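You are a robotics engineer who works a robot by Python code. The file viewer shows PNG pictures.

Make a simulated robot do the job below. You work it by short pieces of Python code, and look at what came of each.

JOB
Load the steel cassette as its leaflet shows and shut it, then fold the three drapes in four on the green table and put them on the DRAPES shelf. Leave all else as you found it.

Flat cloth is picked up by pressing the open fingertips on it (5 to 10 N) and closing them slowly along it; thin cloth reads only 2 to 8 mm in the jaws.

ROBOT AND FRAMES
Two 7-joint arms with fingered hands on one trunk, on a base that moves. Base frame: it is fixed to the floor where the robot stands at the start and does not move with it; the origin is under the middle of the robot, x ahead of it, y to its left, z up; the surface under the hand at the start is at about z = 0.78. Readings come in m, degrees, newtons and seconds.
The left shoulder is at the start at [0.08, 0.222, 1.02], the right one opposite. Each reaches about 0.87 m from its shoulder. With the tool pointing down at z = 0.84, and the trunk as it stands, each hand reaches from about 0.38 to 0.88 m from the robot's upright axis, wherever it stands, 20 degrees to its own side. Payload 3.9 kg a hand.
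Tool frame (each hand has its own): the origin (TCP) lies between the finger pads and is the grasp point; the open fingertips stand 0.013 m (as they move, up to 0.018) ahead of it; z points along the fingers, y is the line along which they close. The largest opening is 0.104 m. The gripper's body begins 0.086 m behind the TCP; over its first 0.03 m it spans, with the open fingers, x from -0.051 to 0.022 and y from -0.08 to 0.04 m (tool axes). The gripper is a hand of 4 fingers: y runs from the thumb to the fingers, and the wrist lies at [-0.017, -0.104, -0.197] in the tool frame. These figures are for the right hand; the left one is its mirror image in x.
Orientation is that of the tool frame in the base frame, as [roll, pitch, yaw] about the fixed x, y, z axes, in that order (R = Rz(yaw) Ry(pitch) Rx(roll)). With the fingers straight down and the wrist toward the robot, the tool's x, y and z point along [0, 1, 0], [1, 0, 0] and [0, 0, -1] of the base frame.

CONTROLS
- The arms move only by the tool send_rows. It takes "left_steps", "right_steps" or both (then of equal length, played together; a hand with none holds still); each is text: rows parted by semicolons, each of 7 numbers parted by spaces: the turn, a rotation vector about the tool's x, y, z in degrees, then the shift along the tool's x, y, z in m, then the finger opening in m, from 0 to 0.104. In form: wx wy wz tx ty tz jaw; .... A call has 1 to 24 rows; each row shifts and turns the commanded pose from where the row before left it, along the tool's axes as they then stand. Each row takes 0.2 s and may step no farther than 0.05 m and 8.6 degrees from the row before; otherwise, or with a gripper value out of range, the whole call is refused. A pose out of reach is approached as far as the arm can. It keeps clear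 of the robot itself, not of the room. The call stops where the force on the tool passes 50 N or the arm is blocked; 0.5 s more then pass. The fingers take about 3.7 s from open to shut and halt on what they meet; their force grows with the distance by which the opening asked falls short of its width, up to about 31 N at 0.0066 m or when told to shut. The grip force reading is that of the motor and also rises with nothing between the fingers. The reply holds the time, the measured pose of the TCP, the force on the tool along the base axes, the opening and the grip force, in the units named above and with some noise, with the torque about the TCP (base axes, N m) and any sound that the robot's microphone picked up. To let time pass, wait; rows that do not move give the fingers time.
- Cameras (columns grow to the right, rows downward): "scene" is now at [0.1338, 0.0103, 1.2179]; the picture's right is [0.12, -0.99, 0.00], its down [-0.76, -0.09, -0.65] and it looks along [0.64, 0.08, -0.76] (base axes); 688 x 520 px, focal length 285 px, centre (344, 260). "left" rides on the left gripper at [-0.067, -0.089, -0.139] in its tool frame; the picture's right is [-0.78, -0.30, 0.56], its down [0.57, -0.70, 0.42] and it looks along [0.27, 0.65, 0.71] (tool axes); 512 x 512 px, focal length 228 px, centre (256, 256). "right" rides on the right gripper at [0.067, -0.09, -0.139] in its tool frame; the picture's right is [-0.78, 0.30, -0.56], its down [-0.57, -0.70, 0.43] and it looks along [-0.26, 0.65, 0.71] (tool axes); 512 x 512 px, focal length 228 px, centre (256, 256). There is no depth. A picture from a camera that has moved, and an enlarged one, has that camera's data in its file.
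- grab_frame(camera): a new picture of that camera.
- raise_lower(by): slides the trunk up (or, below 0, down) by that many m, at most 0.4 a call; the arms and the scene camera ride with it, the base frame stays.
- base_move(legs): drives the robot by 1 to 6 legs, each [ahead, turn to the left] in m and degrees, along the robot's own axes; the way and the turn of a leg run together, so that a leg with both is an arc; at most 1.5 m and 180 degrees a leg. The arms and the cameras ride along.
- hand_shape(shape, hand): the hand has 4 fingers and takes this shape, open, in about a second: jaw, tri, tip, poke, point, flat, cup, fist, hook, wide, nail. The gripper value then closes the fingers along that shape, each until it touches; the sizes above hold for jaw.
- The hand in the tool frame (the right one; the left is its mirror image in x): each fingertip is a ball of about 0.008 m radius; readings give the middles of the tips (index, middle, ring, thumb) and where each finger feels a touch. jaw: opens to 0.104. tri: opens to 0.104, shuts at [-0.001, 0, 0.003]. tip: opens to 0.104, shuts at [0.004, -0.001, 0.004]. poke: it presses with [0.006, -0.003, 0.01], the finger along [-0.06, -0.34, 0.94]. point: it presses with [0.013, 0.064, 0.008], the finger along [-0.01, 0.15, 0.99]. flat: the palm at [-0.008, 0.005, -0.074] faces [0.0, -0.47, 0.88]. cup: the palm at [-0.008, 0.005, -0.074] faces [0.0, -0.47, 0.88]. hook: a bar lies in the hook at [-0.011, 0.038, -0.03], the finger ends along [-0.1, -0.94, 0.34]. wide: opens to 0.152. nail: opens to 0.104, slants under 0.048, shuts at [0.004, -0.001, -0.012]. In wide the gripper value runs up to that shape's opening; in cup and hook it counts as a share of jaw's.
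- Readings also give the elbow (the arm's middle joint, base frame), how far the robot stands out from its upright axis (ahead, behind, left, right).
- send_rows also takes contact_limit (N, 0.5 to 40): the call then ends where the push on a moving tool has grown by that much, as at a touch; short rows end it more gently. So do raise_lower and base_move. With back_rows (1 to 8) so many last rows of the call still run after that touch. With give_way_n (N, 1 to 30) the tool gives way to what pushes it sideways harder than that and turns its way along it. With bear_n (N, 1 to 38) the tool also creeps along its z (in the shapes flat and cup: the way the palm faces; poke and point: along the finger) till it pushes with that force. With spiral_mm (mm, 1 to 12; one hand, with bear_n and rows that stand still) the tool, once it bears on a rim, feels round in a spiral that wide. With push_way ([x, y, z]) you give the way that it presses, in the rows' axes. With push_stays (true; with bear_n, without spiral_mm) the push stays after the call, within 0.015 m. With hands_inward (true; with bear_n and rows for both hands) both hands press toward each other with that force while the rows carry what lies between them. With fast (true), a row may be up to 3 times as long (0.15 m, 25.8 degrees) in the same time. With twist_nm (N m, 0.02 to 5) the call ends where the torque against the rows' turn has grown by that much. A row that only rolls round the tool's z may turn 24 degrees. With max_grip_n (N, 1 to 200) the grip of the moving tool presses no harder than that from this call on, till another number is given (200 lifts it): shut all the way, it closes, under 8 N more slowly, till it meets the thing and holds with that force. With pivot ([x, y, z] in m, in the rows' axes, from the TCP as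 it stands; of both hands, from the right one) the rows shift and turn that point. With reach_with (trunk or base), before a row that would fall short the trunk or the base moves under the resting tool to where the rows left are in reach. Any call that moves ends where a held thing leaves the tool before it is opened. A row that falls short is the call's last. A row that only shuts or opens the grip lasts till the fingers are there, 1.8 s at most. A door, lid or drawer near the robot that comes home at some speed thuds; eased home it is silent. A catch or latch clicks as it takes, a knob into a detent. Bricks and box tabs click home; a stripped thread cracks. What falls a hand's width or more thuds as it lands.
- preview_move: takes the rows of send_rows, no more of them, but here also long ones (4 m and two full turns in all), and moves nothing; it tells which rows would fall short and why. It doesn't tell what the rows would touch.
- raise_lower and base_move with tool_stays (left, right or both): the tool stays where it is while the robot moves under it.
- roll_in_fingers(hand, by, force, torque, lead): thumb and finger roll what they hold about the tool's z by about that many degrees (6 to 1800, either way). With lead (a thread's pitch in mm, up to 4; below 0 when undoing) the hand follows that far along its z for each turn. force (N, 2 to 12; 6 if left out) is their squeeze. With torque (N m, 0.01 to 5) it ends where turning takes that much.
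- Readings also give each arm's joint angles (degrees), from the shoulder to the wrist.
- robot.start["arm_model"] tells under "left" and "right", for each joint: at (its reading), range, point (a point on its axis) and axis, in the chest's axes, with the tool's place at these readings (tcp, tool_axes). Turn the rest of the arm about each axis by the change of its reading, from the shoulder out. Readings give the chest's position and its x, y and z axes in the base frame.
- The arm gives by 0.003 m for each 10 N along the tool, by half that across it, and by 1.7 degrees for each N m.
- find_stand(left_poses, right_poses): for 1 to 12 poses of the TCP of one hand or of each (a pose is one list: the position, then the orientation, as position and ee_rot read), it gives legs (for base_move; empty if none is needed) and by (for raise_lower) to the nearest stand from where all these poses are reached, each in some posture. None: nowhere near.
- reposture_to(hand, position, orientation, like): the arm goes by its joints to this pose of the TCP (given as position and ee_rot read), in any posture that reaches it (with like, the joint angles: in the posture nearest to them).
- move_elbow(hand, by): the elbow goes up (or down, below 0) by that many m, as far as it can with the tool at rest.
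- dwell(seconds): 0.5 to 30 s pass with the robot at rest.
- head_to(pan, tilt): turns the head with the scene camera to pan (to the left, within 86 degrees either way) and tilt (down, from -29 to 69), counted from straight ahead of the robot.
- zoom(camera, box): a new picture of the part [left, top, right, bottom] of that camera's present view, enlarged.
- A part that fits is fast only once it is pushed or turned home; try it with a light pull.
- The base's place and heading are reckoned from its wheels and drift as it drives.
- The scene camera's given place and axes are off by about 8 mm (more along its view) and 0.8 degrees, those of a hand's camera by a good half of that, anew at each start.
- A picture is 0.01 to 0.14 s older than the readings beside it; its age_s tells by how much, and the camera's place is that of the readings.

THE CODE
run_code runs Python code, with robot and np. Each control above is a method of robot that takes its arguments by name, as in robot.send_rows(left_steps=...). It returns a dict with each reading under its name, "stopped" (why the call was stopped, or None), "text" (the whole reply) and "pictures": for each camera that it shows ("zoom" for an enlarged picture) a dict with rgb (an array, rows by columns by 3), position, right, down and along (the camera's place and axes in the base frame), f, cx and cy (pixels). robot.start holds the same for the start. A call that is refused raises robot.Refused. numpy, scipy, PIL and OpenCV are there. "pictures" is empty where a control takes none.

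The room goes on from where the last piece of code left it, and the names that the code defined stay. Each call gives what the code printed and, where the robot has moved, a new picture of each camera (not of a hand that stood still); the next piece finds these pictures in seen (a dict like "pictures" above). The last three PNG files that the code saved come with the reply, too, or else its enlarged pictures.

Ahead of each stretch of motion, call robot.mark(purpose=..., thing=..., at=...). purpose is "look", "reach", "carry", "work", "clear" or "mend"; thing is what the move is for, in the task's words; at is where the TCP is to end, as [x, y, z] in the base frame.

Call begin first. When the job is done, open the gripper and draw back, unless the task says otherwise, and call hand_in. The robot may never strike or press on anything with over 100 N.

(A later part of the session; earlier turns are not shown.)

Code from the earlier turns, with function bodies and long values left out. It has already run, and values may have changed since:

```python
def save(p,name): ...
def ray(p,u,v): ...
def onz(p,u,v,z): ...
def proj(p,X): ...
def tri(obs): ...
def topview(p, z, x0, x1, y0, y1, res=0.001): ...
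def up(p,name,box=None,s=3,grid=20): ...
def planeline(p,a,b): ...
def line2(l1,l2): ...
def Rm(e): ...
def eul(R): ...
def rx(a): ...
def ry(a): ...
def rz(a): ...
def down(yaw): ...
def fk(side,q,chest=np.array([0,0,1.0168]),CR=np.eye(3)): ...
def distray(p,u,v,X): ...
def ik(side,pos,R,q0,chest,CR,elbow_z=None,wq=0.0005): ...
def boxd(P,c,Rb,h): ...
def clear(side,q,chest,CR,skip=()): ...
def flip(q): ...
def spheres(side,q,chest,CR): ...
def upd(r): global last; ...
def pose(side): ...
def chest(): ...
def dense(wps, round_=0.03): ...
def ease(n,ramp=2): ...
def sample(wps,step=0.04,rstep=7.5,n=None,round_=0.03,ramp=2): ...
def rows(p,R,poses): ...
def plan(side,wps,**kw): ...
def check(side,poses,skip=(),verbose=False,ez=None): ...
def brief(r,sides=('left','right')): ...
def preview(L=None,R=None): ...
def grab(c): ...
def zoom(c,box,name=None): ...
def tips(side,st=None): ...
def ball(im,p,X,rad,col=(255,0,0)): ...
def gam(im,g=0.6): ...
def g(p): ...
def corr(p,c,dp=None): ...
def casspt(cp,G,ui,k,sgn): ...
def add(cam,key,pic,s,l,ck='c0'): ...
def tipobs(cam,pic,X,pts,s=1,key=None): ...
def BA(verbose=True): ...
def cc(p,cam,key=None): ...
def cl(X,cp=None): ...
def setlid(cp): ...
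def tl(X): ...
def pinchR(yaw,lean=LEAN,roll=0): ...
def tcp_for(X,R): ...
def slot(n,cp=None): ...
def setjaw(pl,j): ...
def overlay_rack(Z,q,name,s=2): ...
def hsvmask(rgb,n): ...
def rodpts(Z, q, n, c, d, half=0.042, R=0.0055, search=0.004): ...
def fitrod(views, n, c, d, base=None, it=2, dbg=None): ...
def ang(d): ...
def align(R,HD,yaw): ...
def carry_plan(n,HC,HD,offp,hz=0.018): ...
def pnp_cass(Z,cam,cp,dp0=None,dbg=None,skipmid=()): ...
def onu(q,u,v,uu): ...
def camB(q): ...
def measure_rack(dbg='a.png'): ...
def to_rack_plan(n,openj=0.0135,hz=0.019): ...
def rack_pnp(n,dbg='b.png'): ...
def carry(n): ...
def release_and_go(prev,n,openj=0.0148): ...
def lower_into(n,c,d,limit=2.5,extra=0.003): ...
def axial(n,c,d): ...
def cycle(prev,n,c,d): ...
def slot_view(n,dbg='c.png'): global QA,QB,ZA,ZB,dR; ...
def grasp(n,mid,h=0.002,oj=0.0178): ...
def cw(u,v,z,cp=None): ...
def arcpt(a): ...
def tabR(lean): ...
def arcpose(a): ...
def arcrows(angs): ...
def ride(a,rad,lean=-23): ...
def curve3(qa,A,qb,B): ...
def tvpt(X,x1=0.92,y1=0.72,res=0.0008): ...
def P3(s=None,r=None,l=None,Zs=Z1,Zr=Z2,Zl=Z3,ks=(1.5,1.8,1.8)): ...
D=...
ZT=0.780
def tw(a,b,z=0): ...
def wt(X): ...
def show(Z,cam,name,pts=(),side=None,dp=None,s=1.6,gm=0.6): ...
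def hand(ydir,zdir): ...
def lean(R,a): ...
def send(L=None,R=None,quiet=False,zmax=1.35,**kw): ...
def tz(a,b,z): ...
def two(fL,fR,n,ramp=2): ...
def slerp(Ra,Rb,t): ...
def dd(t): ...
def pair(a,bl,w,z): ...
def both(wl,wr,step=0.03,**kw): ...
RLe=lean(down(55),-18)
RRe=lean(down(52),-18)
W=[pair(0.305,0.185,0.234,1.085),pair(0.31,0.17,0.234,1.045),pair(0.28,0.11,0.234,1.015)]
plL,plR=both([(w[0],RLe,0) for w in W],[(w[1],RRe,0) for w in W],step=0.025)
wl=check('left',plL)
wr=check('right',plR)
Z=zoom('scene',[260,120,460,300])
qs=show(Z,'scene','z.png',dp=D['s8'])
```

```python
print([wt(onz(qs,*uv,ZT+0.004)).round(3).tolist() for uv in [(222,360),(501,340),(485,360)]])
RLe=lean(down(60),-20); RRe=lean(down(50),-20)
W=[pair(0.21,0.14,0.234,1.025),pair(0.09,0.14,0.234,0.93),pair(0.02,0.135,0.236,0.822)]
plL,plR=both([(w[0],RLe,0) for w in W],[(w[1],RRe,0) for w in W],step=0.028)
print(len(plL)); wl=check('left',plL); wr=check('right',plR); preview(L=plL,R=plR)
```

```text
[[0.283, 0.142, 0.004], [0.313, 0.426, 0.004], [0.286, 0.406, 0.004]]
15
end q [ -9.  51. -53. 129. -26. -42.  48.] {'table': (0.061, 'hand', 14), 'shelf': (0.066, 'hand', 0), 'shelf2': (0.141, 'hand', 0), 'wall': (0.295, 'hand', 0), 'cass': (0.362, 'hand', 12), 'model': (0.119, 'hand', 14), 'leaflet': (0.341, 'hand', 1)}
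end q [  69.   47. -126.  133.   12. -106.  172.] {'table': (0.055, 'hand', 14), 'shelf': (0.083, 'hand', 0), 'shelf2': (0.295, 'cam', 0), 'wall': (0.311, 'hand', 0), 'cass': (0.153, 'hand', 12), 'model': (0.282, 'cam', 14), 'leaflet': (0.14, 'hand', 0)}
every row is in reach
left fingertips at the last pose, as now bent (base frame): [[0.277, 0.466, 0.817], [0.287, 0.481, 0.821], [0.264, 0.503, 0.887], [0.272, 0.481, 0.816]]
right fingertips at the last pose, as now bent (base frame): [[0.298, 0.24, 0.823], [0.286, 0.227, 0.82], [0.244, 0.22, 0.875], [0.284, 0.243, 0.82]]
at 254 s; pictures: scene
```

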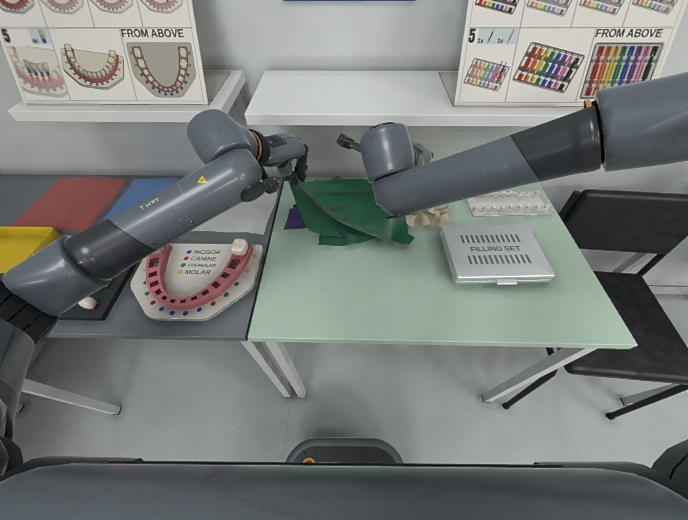

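```python
RLe=lean(down(62),-18); RRe=lean(down(58),-10)
W=[pair(0.21,0.14,0.234,1.025),pair(0.09,0.14,0.234,0.93),pair(0.02,0.135,0.236,0.825)]
plL,plR=both([(w[0],RLe,0) for w in W],[(w[1],RRe,0) for w in W],step=0.028)
wr=check('right',plR)
robot.mark(purpose='work',thing='green drape',at=list(W[-1][0]))
r=send(L=plL,R=plR)
Z=zoom('scene',[250,190,470,370]); qs=show(Z,'scene','z.png',dp=D['s8'])
```

```text
end q [  81.   50. -131.  137.   18.  -93.  165.] {'table': (0.06, 'hand', 14), 'shelf': (0.081, 'hand', 0), 'shelf2': (0.295, 'cam', 0), 'wall': (0.31, 'hand', 0), 'cass': (0.147, 'hand', 12), 'model': (0.289, 'cam', 14), 'leaflet': (0.138, 'hand', 0)}
t=257.9 stop=None
 left p=[0.2752, 0.4743, 0.8244] rot=[163.7, -8.2, 62.8] F=[-0.2, 0.0, 0.0] M=[0.0, -0.07, -0.01] open=0.0 grip=11.7 q=[-6.6, 52.7, -54.8, 130.6, -23.7, -44.3, 50.8] elbow=[-0.086, 0.8039, 1.0201]
 right p=[0.2875, 0.2399, 0.8255] rot=[171.9, -5.4, 58.0] F=[0.3, 0.5, -0.1] M=[-0.03, 0.04, -0.04] open=0.0043 grip=11.5 q=[64.4, 55.9, -117.2, 135.9, 10.3, -98.1, 152.4] elbow=[0.2091, -0.0252, 1.1609]
  | left joints allow a turn about the tool's z of: [220.0, -90.0]
  | right joints allow a turn about the tool's z of: [30.0, -360.0]
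at 258 s; pictures: scene, right, left, z.png
```

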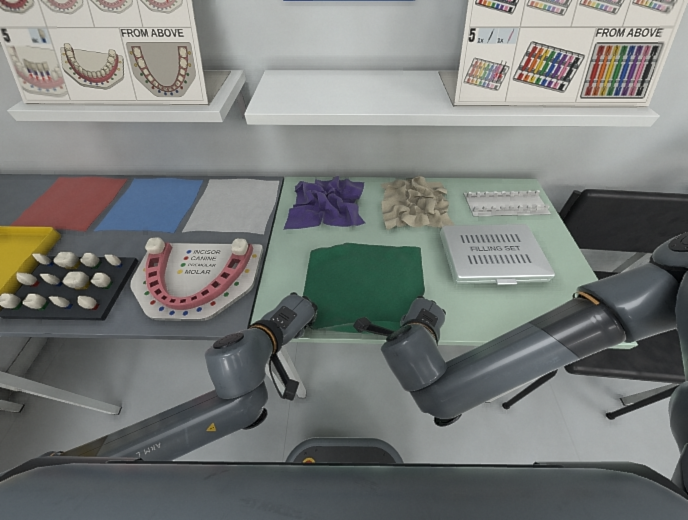

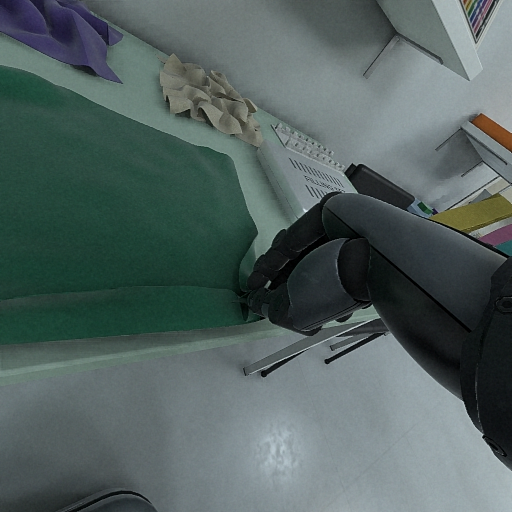

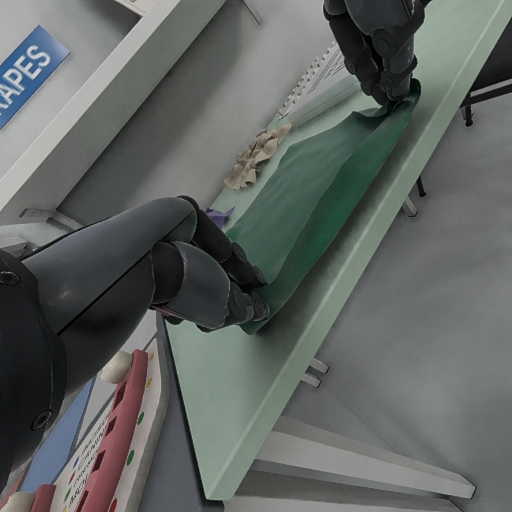

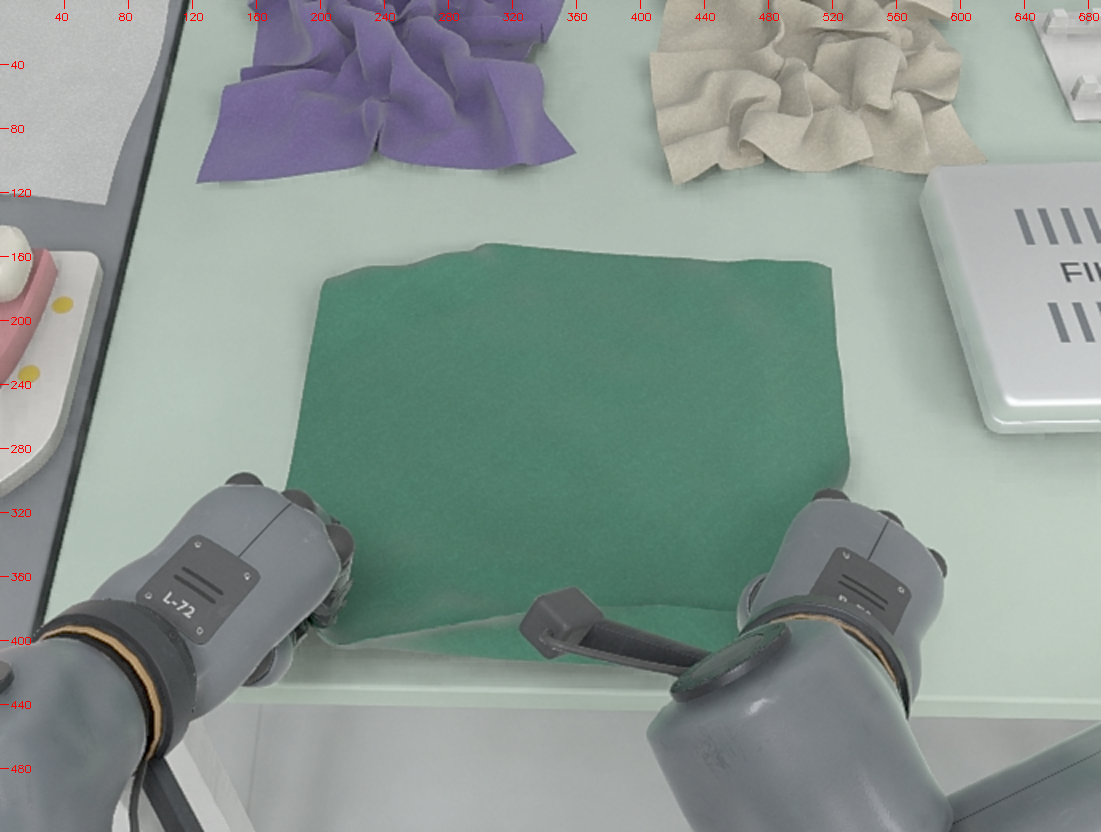

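```python
print([wt(onz(qs,*uv,ZT+0.004)).round(3).tolist() for uv in [(202,175),(250,166),(300,153),(400,159),(519,166),(531,285),(182,295)]])
Z=zoom('scene',[300,228,380,278]); q=show(Z,'scene','z.png',dp=D['s8'])
Z=zoom('right',[0,30,130,160]); q=show(Z,'right','z2.png')
Z=zoom('right',[180,210,320,350]); q=show(Z,'right','z3.png',gm=0.45)
```

```text
[[0.26, 0.124, 0.004], [0.272, 0.171, 0.004], [0.289, 0.221, 0.004], [0.283, 0.321, 0.004], [0.275, 0.439, 0.004], [0.137, 0.429, 0.004], [0.122, 0.118, 0.004]]
at 263 s; pictures: z.png, z2.png, z3.png
```

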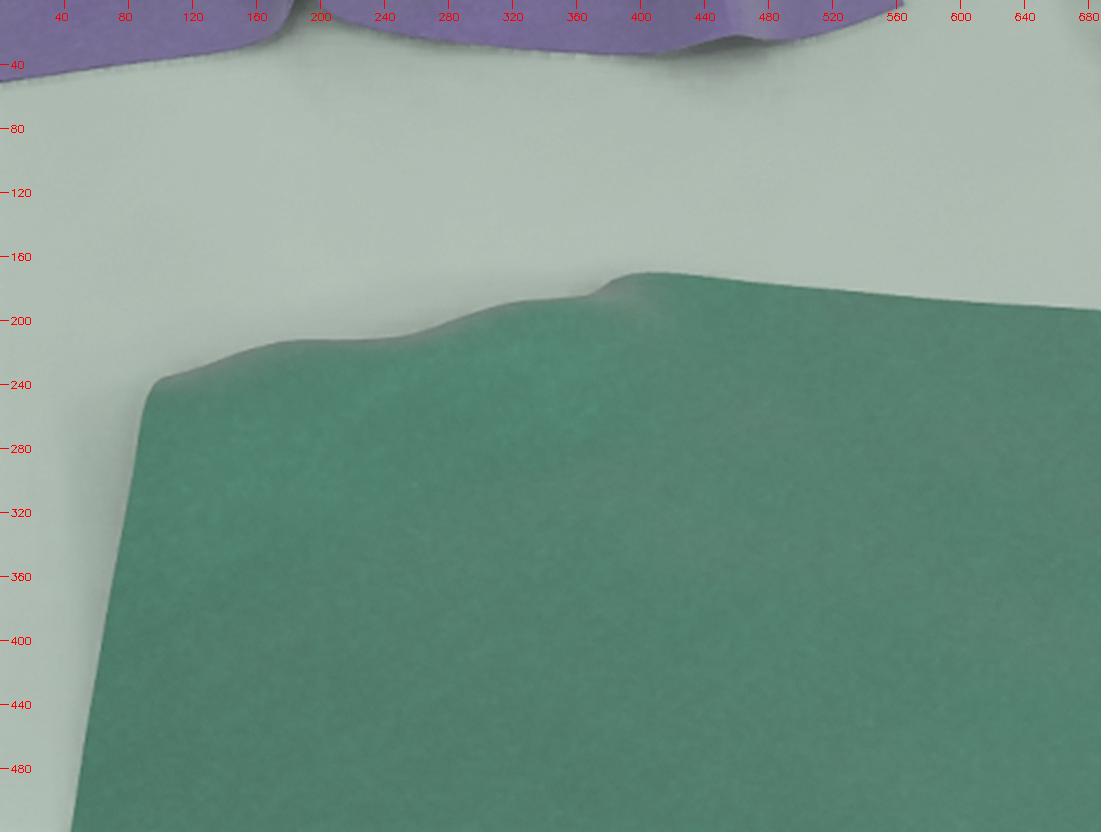

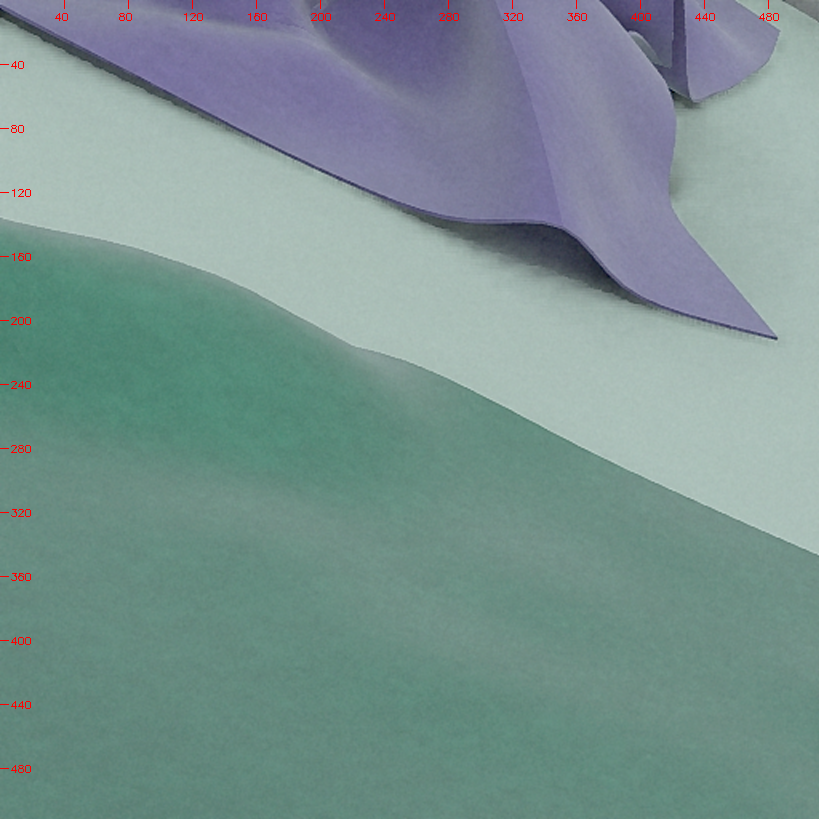

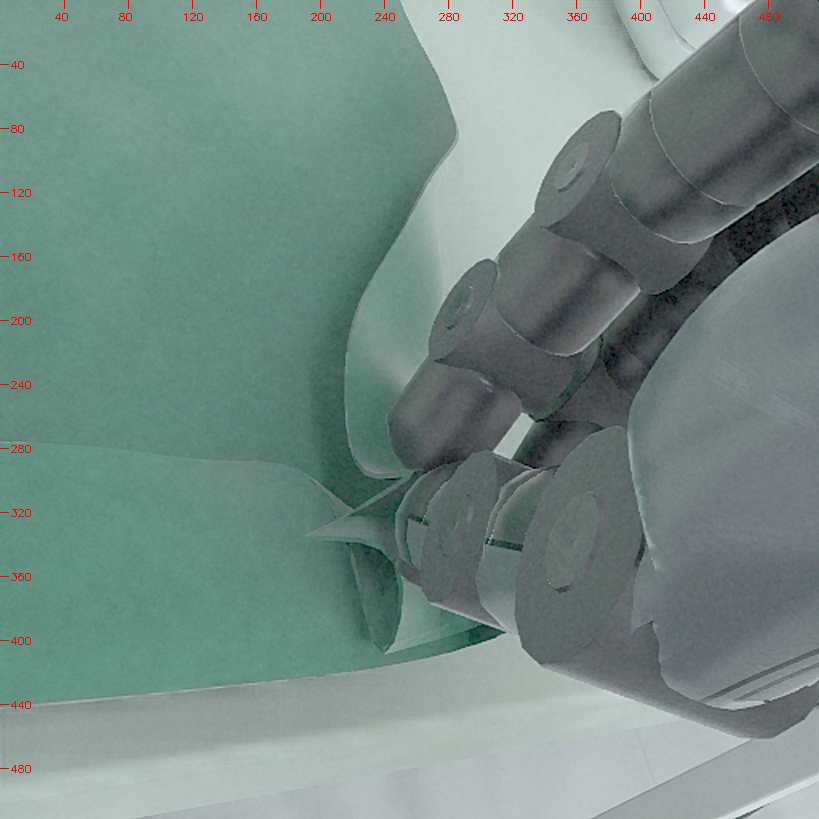

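```python
p,R=pose('right')
e=tz(-0.035,0.415,0.885)
robot.mark(purpose='clear',thing='green drape',at=list(e))
pl=[(p,R,0.012),(p+np.array([0,0,0.003]),R,0.024),(p+np.array([0,-0.001,0.012]),R,0.034)]
r=send(R=pl,quiet=True)
pl=plan('right',[(p+np.array([-0.005,-0.008,0.045]),R,0.04),(e,lean(down(90),-30),0.04)],step=0.025)
r=send(R=pl)
Z=zoom('scene',[250,190,470,370]); qs=show(Z,'scene','z.png',dp=D['s8'])
```

```text
t=266.4 stop=None
 right p=[0.2353, 0.1926, 0.8847] rot=[149.9, 0.3, 90.0] F=[0.2, 1.0, -0.2] M=[-0.08, -0.01, -0.14] open=0.0383 grip=0.1 q=[31.6, 81.5, -110.3, 141.8, -54.1, -85.3, 123.2] elbow=[0.064, -0.126, 1.1639]
  | right joints allow a turn about the tool's z of: [120.0, -80.0]
at 266 s; pictures: scene, right, z.png
```

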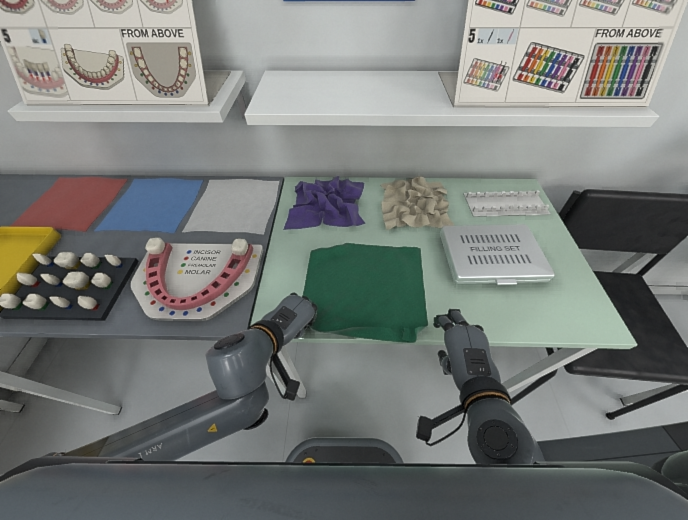

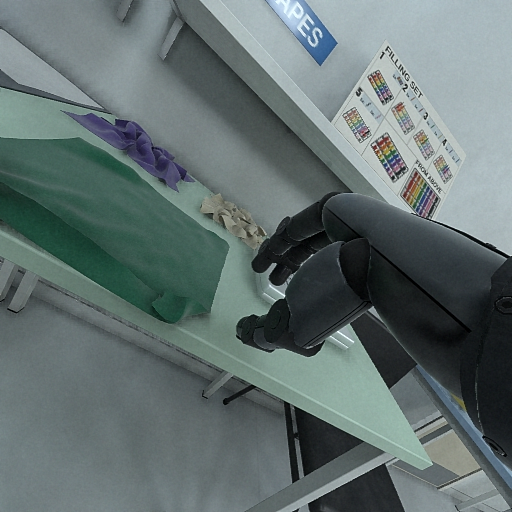

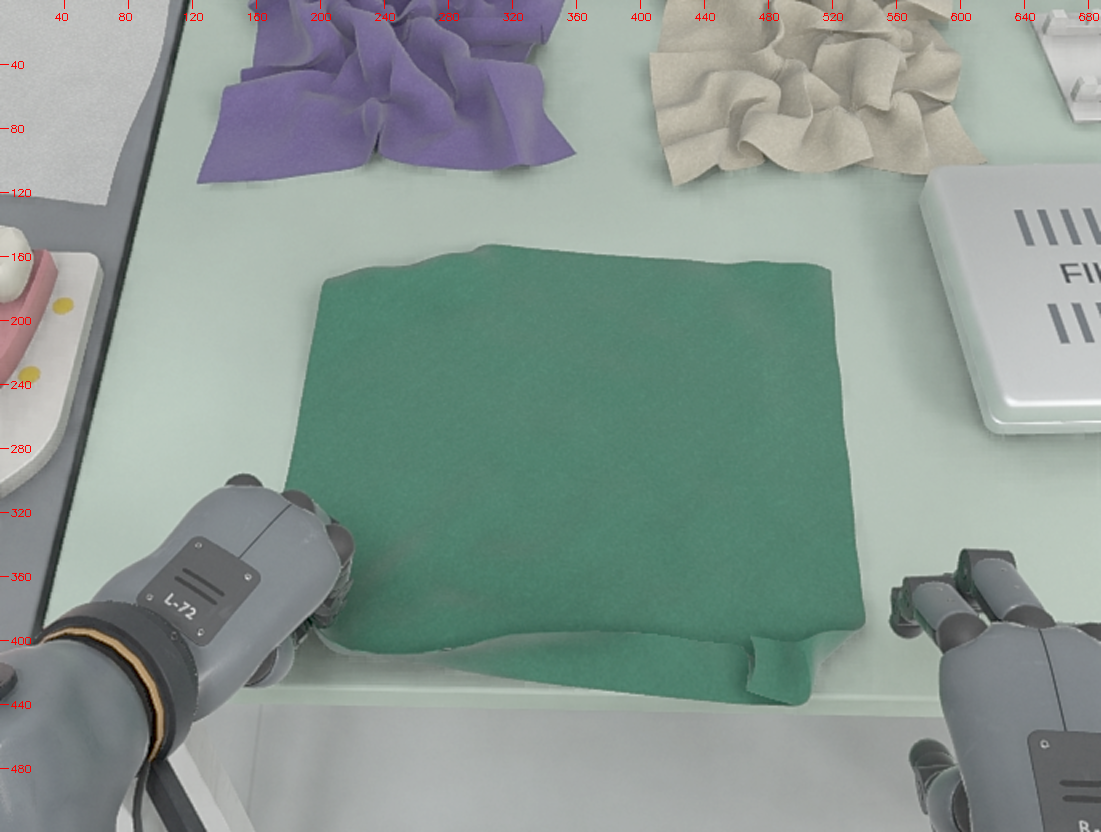

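```python
Z=zoom('scene',[375,300,445,355]); qs=show(Z,'scene','z.png',dp=D['s8'],gm=0.5)
Z=zoom('right',[125,255,235,365]); qr=show(Z,'right','z2.png',gm=0.42)
Z=zoom('left',[320,60,450,190]); ql=show(Z,'left','z3.png',gm=0.42)
```

```text
at 266 s; pictures: z.png, z2.png, z3.png
```

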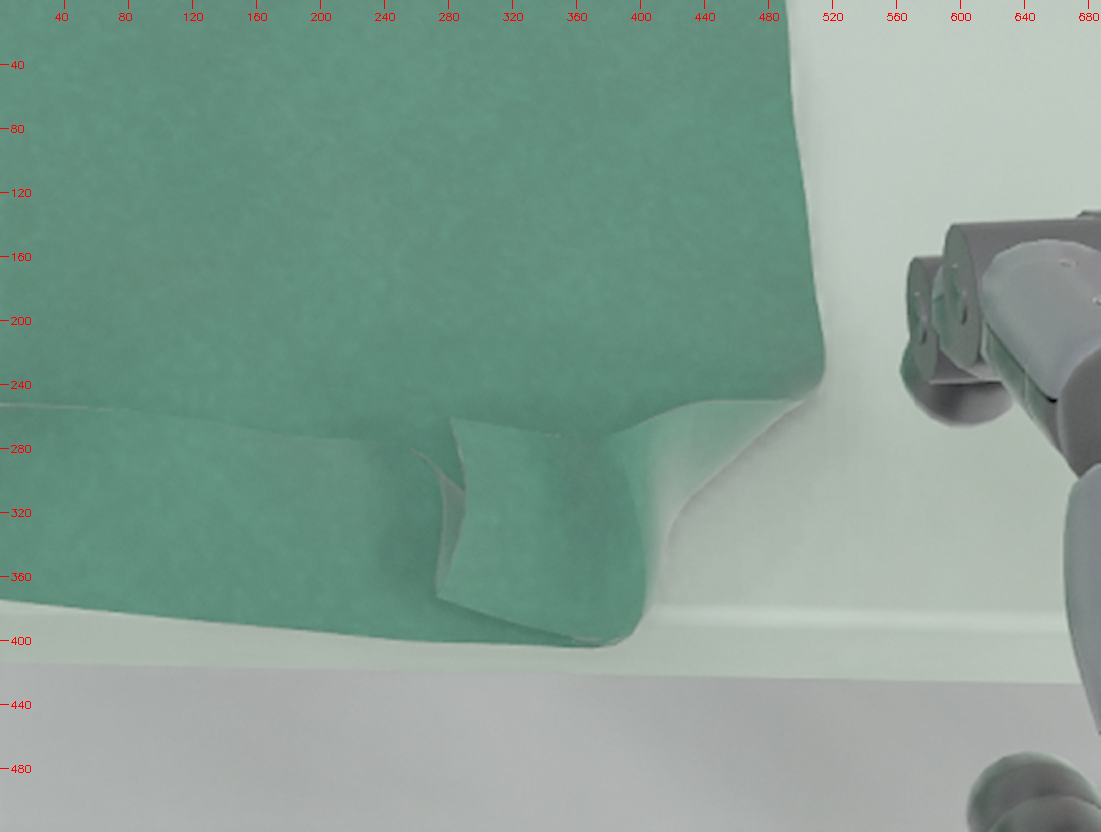

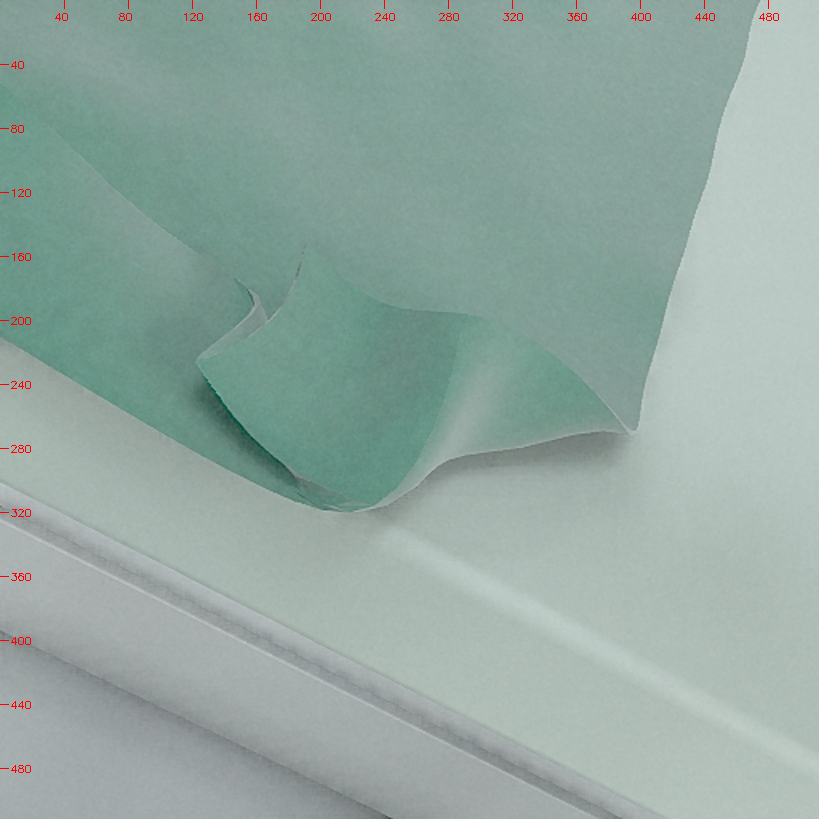

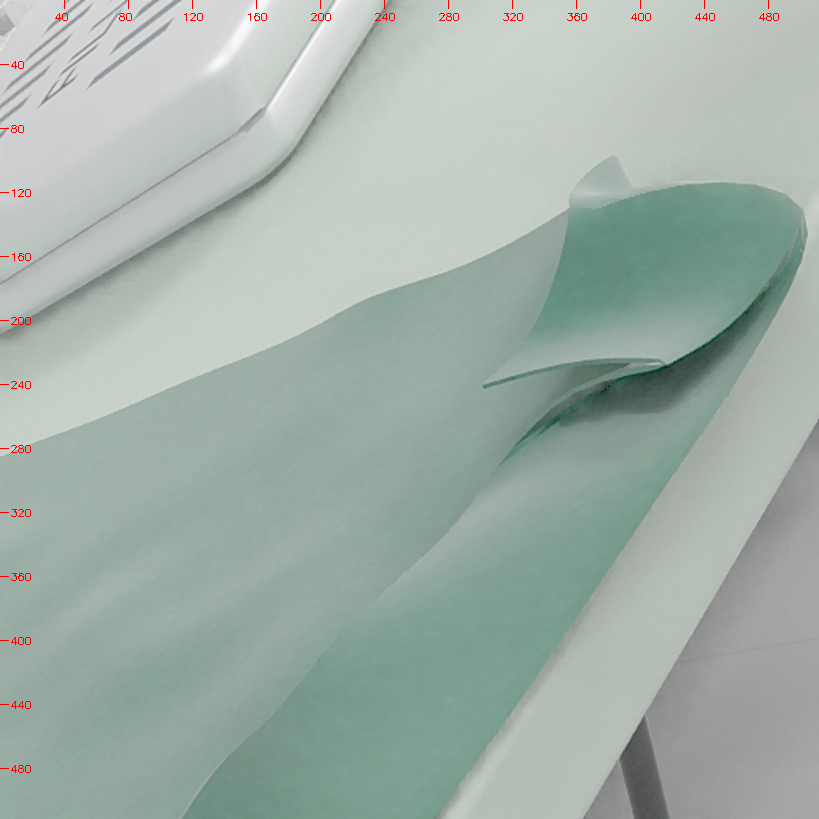

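```python
for nm,obs in dict(tip=[(qs,283,261),(qr,191,150),(ql,303,241)],fe=[(qs,273,373),(qr,123,225),(ql,416,227)],rt=[(qs,514,240),(qr,396,270),(ql,384,98)]).items():
    X,e=tri(obs); X2,e2=tri(obs[1:]); print(nm,X,wt(X),e,'| hands only',wt(X2),e2)
print([wt(onz(qs,*uv,ZT+h)).round(3).tolist() for uv,h in [((0,253),0.02),((200,273),0.015),((0,374),0.008),((380,403),0.01),((420,320),0.01),((440,250),0.015),((420,385),0)]])
```

```text
tip [0.2957 0.2501 0.7912] [0.0279 0.3609 0.0112] [0.0016, 0.0053, 0.0044] | hands only [0.0294 0.3609 0.0107] [0.0047, 0.0047]
fe [0.2688 0.2529 0.7867] [0.0012 0.3566 0.0067] [0.0017, 0.005, 0.0038] | hands only [0.0028 0.3568 0.0061] [0.0043, 0.0043]
rt [0.3069 0.1906 0.7859] [0.0359 0.4209 0.0059] [0.0008, 0.0049, 0.0044] | hands only [0.0368 0.4212 0.0056] [0.0046, 0.0046]
[[0.024, 0.291, 0.02], [0.021, 0.34, 0.015], [-0.002, 0.291, 0.008], [-0.009, 0.381, 0.01], [0.012, 0.394, 0.01], [0.028, 0.4, 0.015], [-0.0, 0.394, 0.0]]
at 266 s; pictures: none, as the robot has not moved
```

```python
Z=zoom('scene',[300,280,440,370]); qs=show(Z,'scene','z.png',dp=D['s8'],gm=0.5)
Z=zoom('right',[0,140,220,360]); qr=show(Z,'right','z2.png',gm=0.42)
Z=zoom('left',[200,90,440,350]); ql=show(Z,'left','z3.png',gm=0.42)
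print(Z['rgb'].shape)
```

```text
(512, 512, 3)
at 266 s; pictures: z.png, z2.png, z3.png
```

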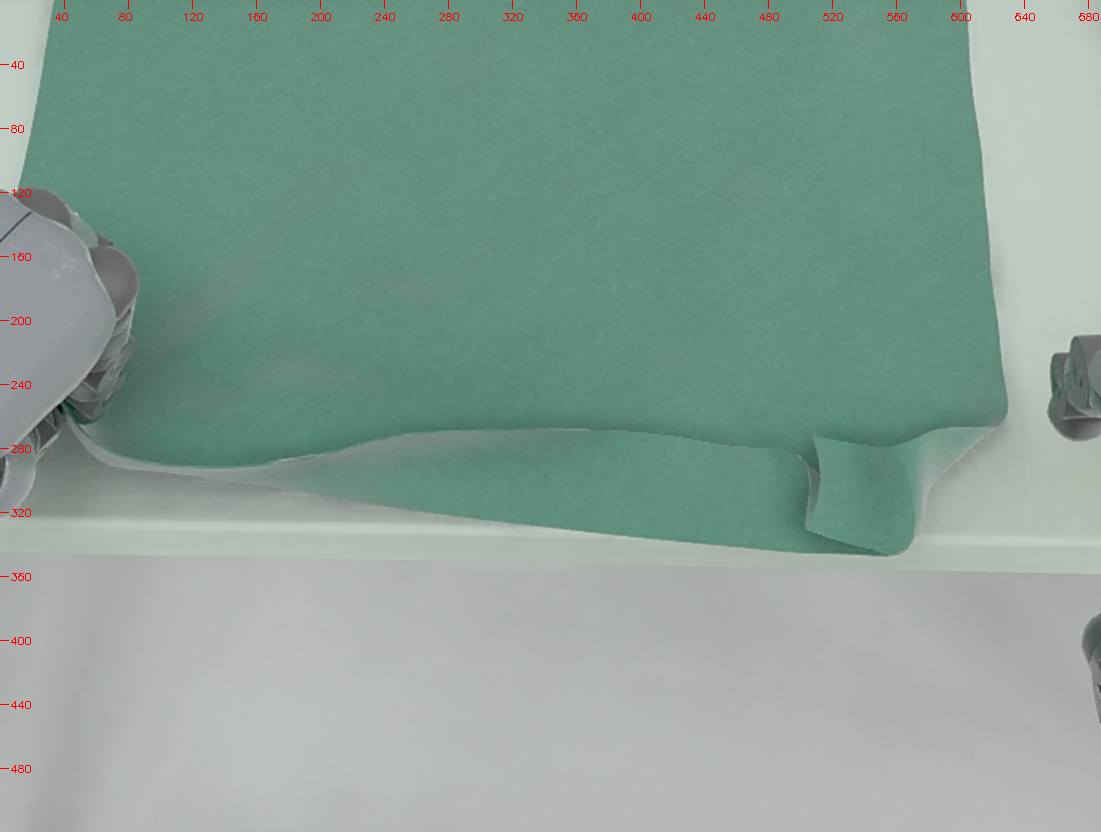

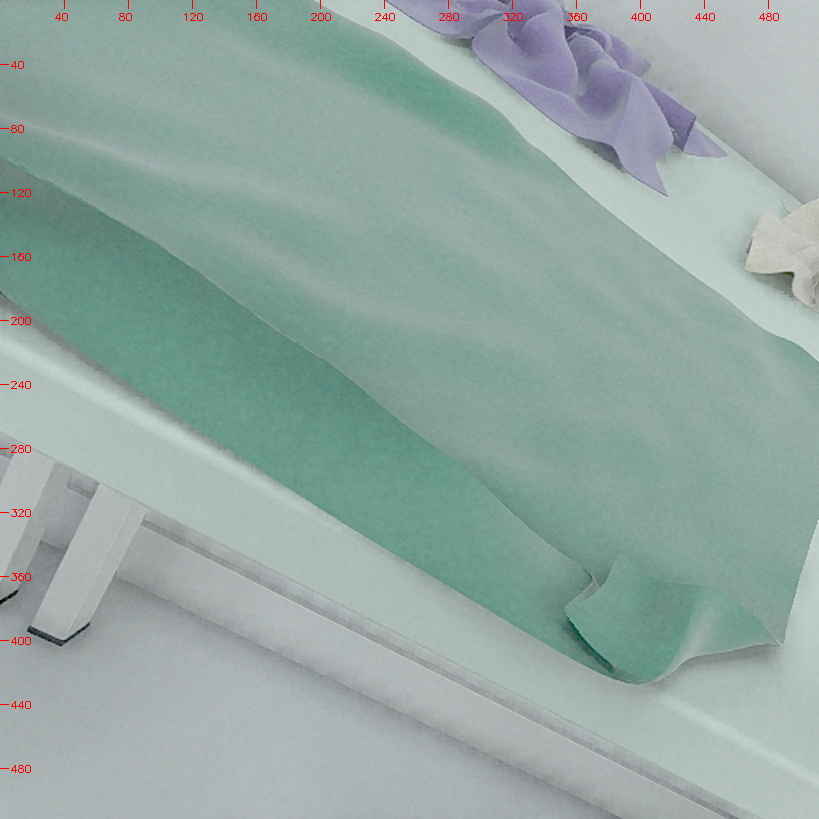

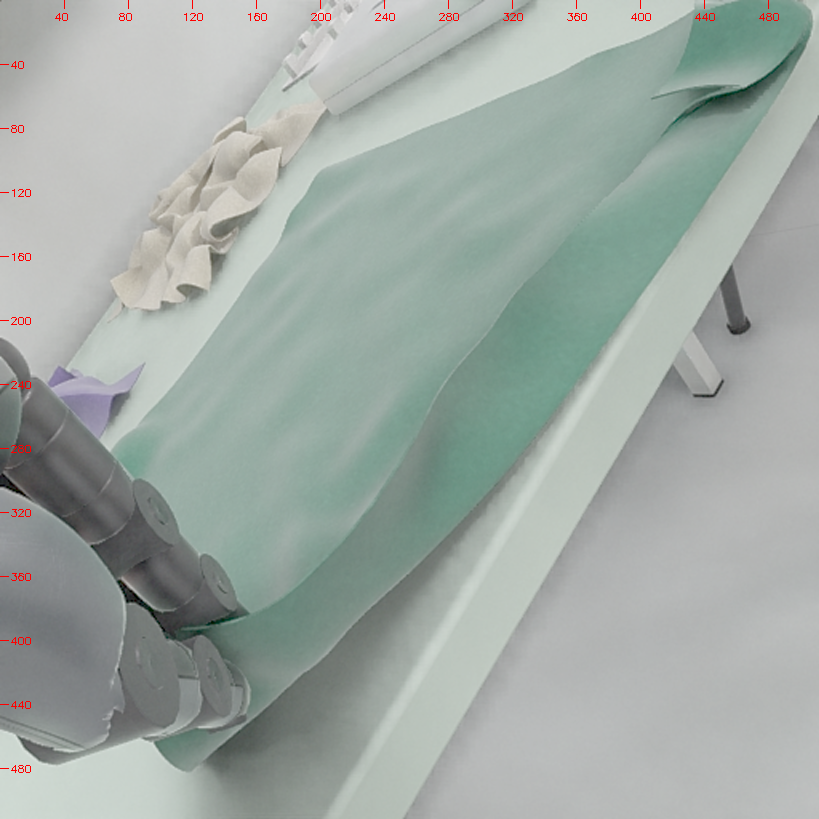

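```python
E=curve3(qs,[(80,286),(120,292),(160,290),(200,284),(240,274),(280,269),(340,268),(400,270),(450,277),(495,282)],ql,[(115,394),(160,382),(200,349),(240,301),(275,247),(320,183),(360,140),(400,96),(420,72),(440,62)])
print(np.array([wt(x) for x in E]).round(3))
E=curve3(qs,[(120,297),(200,309),(300,325),(400,336),(500,345)],ql,[(120,481),(160,446),(220,392),(300,310),(360,240),(420,160),(490,55),(507,20)])
print(np.array([wt(x) for x in E]).round(3))
```

```text
[[ 0.002  0.162  0.045]
 [ 0.002  0.18   0.041]
 [ 0.005  0.198  0.036]
 [ 0.01   0.215  0.031]
 [ 0.018  0.234  0.024]
 [ 0.023  0.253  0.019]
 [ 0.027  0.281  0.013]
 [ 0.03   0.311  0.005]
 [ 0.029  0.335  0.   ]
 [ 0.029  0.358 -0.004]]
[[ 0.013  0.177  0.009]
 [ 0.011  0.215 -0.   ]
 [ 0.006  0.263 -0.006]
 [ 0.004  0.311 -0.011]
 [-0.001  0.358 -0.01 ]]
at 266 s; pictures: none, as the robot has not moved
```

```python
def fromF(F,R,j): return (F-R@np.array([-0.001,j/2+0.0085,0.0035]),R,j)
hb=ZT+0.0017+0.008
wps=[fromF(tz(0.055,0.255,hb+0.06),lean(down(120),-12),0.06),
     fromF(tz(0.05,0.255,hb+0.011),lean(down(120),-12),0.06),
     fromF(tz(0.012,0.285,hb+0.008),lean(down(112),-14),0.04),
     fromF(tz(0.0,0.33,hb+0.007),lean(down(102),-15),0.026),
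     fromF(tz(-0.004,0.405,hb+0.007),lean(down(95),-15),0.024)]
pl1=plan('right',wps[:2],step=0.035,round_=0.02)
check('right',pl1)
for p,R,j in wps: print(wt(p).round(3),'thumb',wt(p+R@np.array([0,-j/2-0.009,0.003])).round(3),'cam',wt(p+R@np.array([0.067,-0.09,-0.139])).round(3))
pL,RL=pose('left'); print('left cam',wt(pL+RL@np.array([-0.067,-0.089,-0.139])).round(3), 'L knuckle',wt(pL+RL@np.array([-0.01,0.04,-0.07])).round(3))
p,R,j=wps[1]; print('R knuckle',wt(p+R@np.array([0.02,0.05,-0.07])).round(3))
```

```text
end q [  48.   57. -106.  126.  -19.  -63.   96.] {'table': (0.035, 'hand', 7), 'shelf': (0.364, 'hand', 4), 'shelf2': (0.467, 'hand', 5), 'wall': (0.543, 'hand', 5), 'cass': (0.204, 'hand', 1), 'model': (0.261, 'hand', 6), 'leaflet': (0.426, 'hand', 3)}
[0.02  0.272 0.066] thumb [-0.013  0.289  0.056] cam [-0.117  0.251  0.179]
[0.015 0.272 0.017] thumb [-0.018  0.289  0.007] cam [-0.122  0.251  0.13 ]
[-0.015  0.293  0.015] thumb [-0.041  0.303  0.005] cam [-0.153  0.258  0.123]
[-0.022  0.332  0.015] thumb [-0.042  0.336  0.006] cam [-0.153  0.279  0.122]
[-0.025  0.405  0.015] thumb [-0.044  0.406  0.006] cam [-0.15   0.339  0.124]
left cam [-0.129  0.145  0.142] L knuckle [0.025 0.163 0.12 ]
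R knuckle [0.035 0.23  0.092]
at 266 s; pictures: none, as the robot has not moved
```

```python
robot.mark(purpose='mend',thing='green drape',at=list(wps[-1][0]))
p,R=pose('right')
pl=sample([(p,R,0.04)]+wps[:2],step=0.035,round_=0.02)+sample(wps[1:],step=0.016,round_=0.015)
print(len(pl)); r=send(R=pl)
Z=zoom('right',[130,210,330,410]); qr=show(Z,'right','z2.png',gm=0.42,side='right')
Z=zoom('left',[300,40,470,210]); ql=show(Z,'left','z3.png',gm=0.42,side='right')
Z=zoom('scene',[300,260,460,380]); qs=show(Z,'scene','z.png',dp=D['s8'],gm=0.5)
```

```text
20
t=270.8 stop=None
 right p=[0.2456, 0.2037, 0.7954] rot=[165.1, 1.4, 95.0] F=[0.3, 0.5, 0.1] M=[-0.06, 0.05, -0.05] open=0.0245 grip=0.1 q=[33.7, 75.6, -107.0, 132.3, -37.7, -70.2, 119.4] elbow=[0.0841, -0.1141, 1.1419]
  | right joints allow a turn about the tool's z of: [120.0, -350.0]
at 271 s; pictures: scene, right, z2.png, z3.png, z.png
```

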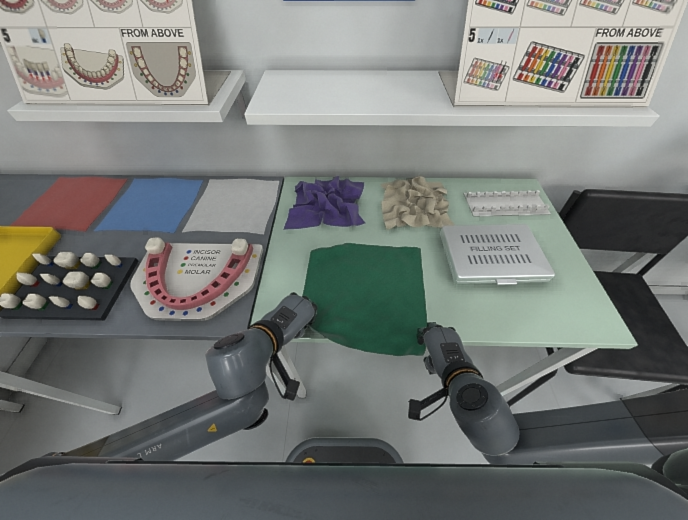

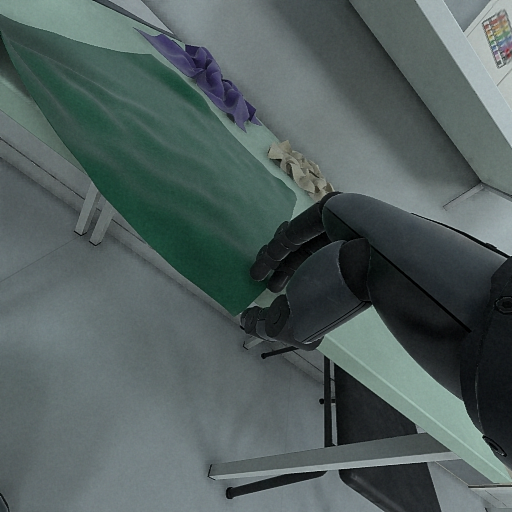

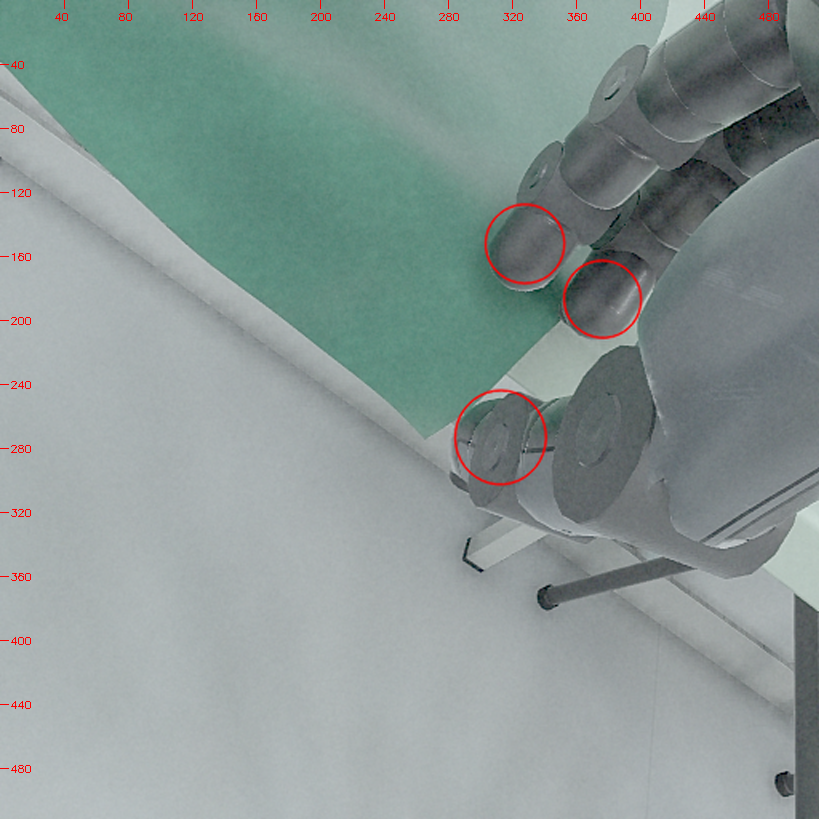

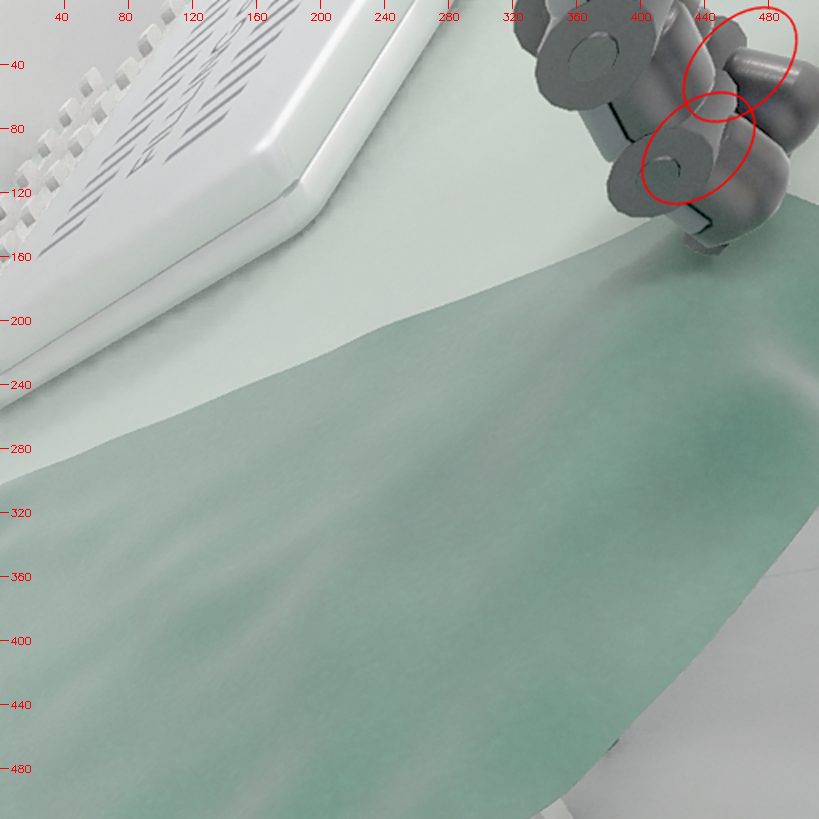

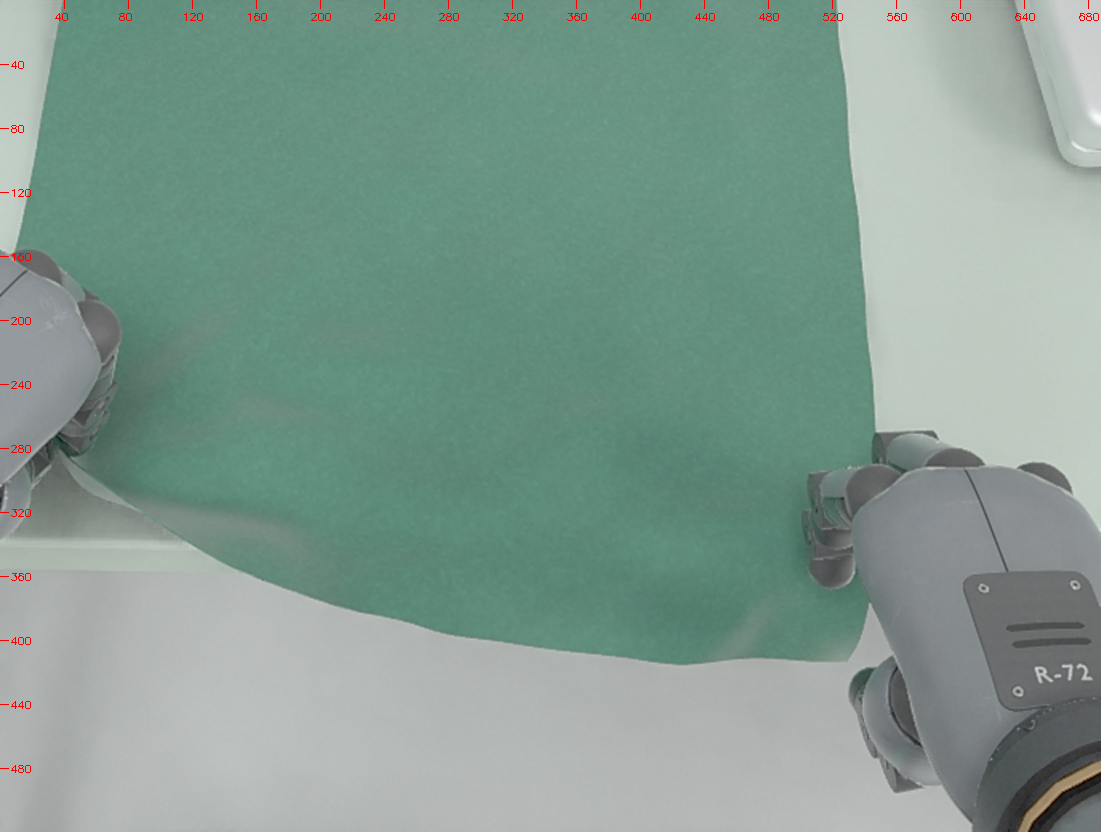

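```python
B,e=tri([(qs,530,412),(qr,265,274)]); print(wt(B),e)
I,e=tri([(qs,519,353),(qr,327,156)]); print(wt(I),e,wt(tips('right')[0]))
print(np.array([wt(x) for x in curve3(qs,[(500,412),(460,411),(425,414),(350,407),(280,396)],qr,[(265,274),(230,240),(160,188),(120,158),(60,100),(0,38)])]).round(3))
print([wt(x).round(3).tolist() for x in tips('right')])
for uv in [(350,200),(312,236),(265,274)]:
    print(uv,[wt(onz(qr,*uv,ZT+h)).round(3).tolist() for h in (0.004,-0.005,-0.015)])
```

```text
[-0.0263  0.4062 -0.0234] [0.0007, 0.0007]
[-0.01    0.394   0.0186] [0.0006, 0.0006] [-0.0045  0.3946  0.0162]
[[-0.029  0.389 -0.018]
 [-0.029  0.368 -0.017]
 [-0.032  0.349 -0.013]
 [-0.032  0.308 -0.005]
 [-0.01   0.283 -0.032]]
[[-0.005, 0.395, 0.016], [-0.004, 0.415, 0.017], [-0.044, 0.434, 0.066], [-0.044, 0.405, 0.008]]
(350, 200) [[-0.001, 0.415, 0.004], [0.011, 0.42, -0.005], [0.024, 0.427, -0.015]]
(312, 236) [[-0.028, 0.404, 0.004], [-0.018, 0.409, -0.005], [-0.007, 0.414, -0.015]]
(265, 274) [[-0.051, 0.393, 0.004], [-0.043, 0.397, -0.005], [-0.034, 0.402, -0.015]]
at 271 s; pictures: none, as the robot has not moved
```

```python
def fromT(T,R,j): return (T-R@np.array([0,-j/2-0.009,0.003]),R,j)
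Rs=lean(down(100),-58)
def th(a,b,h): return tz(a,b,ZT+0.0017+h)
wps=[fromT(th(-0.056,0.40,-0.015),lean(down(98),-35),0.04),
     fromT(th(-0.047,0.392,-0.042),Rs,0.056),
     fromT(th(-0.020,0.388,-0.035),Rs,0.056),
     fromT(th(-0.017,0.388,0.002),Rs,0.03)]
pl=plan('right',wps,step=0.015,round_=0.01); print(len(pl))
check('right',pl,skip=('table',)); preview(R=pl)
for p,R,j in pl: print('F',wt(p+R@np.array([0,j/2+0.008,0.004])).round(3),'T',wt(p+R@np.array([0,-j/2-0.009,0.003])).round(3),round(j,3))
```

```text
11
end q [  26.   56. -108.  103.  -76.  -97.  128.] {'shelf': (0.429, 'hand', 0), 'shelf2': (0.602, 'hand', 10), 'wall': (0.595, 'hand', 0), 'cass': (0.162, 'hand', 0), 'model': (0.378, 'cam', 8), 'leaflet': (0.463, 'hand', 0)}
every row is in reach
right fingertips at the last pose, as now bent (base frame): [[0.275, 0.237, 0.818], [0.277, 0.217, 0.821], [0.215, 0.194, 0.832], [0.254, 0.221, 0.786]]
F [-0.005  0.403  0.017] T [-0.046  0.405  0.005] 0.026
F [-0.005  0.401  0.017] T [-0.049  0.403 -0.   ] 0.03
F [-0.007  0.397  0.017] T [-0.053  0.401 -0.008] 0.036
F [-0.008  0.393  0.018] T [-0.055  0.399 -0.016] 0.042
F [-0.007  0.389  0.019] T [-0.053  0.397 -0.025] 0.047
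F [-0.007  0.385  0.02 ] T [-0.05   0.394 -0.033] 0.052
F [-0.002  0.381  0.022] T [-0.041  0.391 -0.039] 0.056
F [0.013 0.378 0.026] T [-0.027  0.389 -0.035] 0.056
F [0.015 0.379 0.034] T [-0.019  0.388 -0.017] 0.045
F [0.011 0.38  0.04 ] T [-0.018  0.388 -0.003] 0.035
F [0.009 0.381 0.042] T [-0.017  0.388  0.004] 0.03
at 271 s; pictures: scene
```

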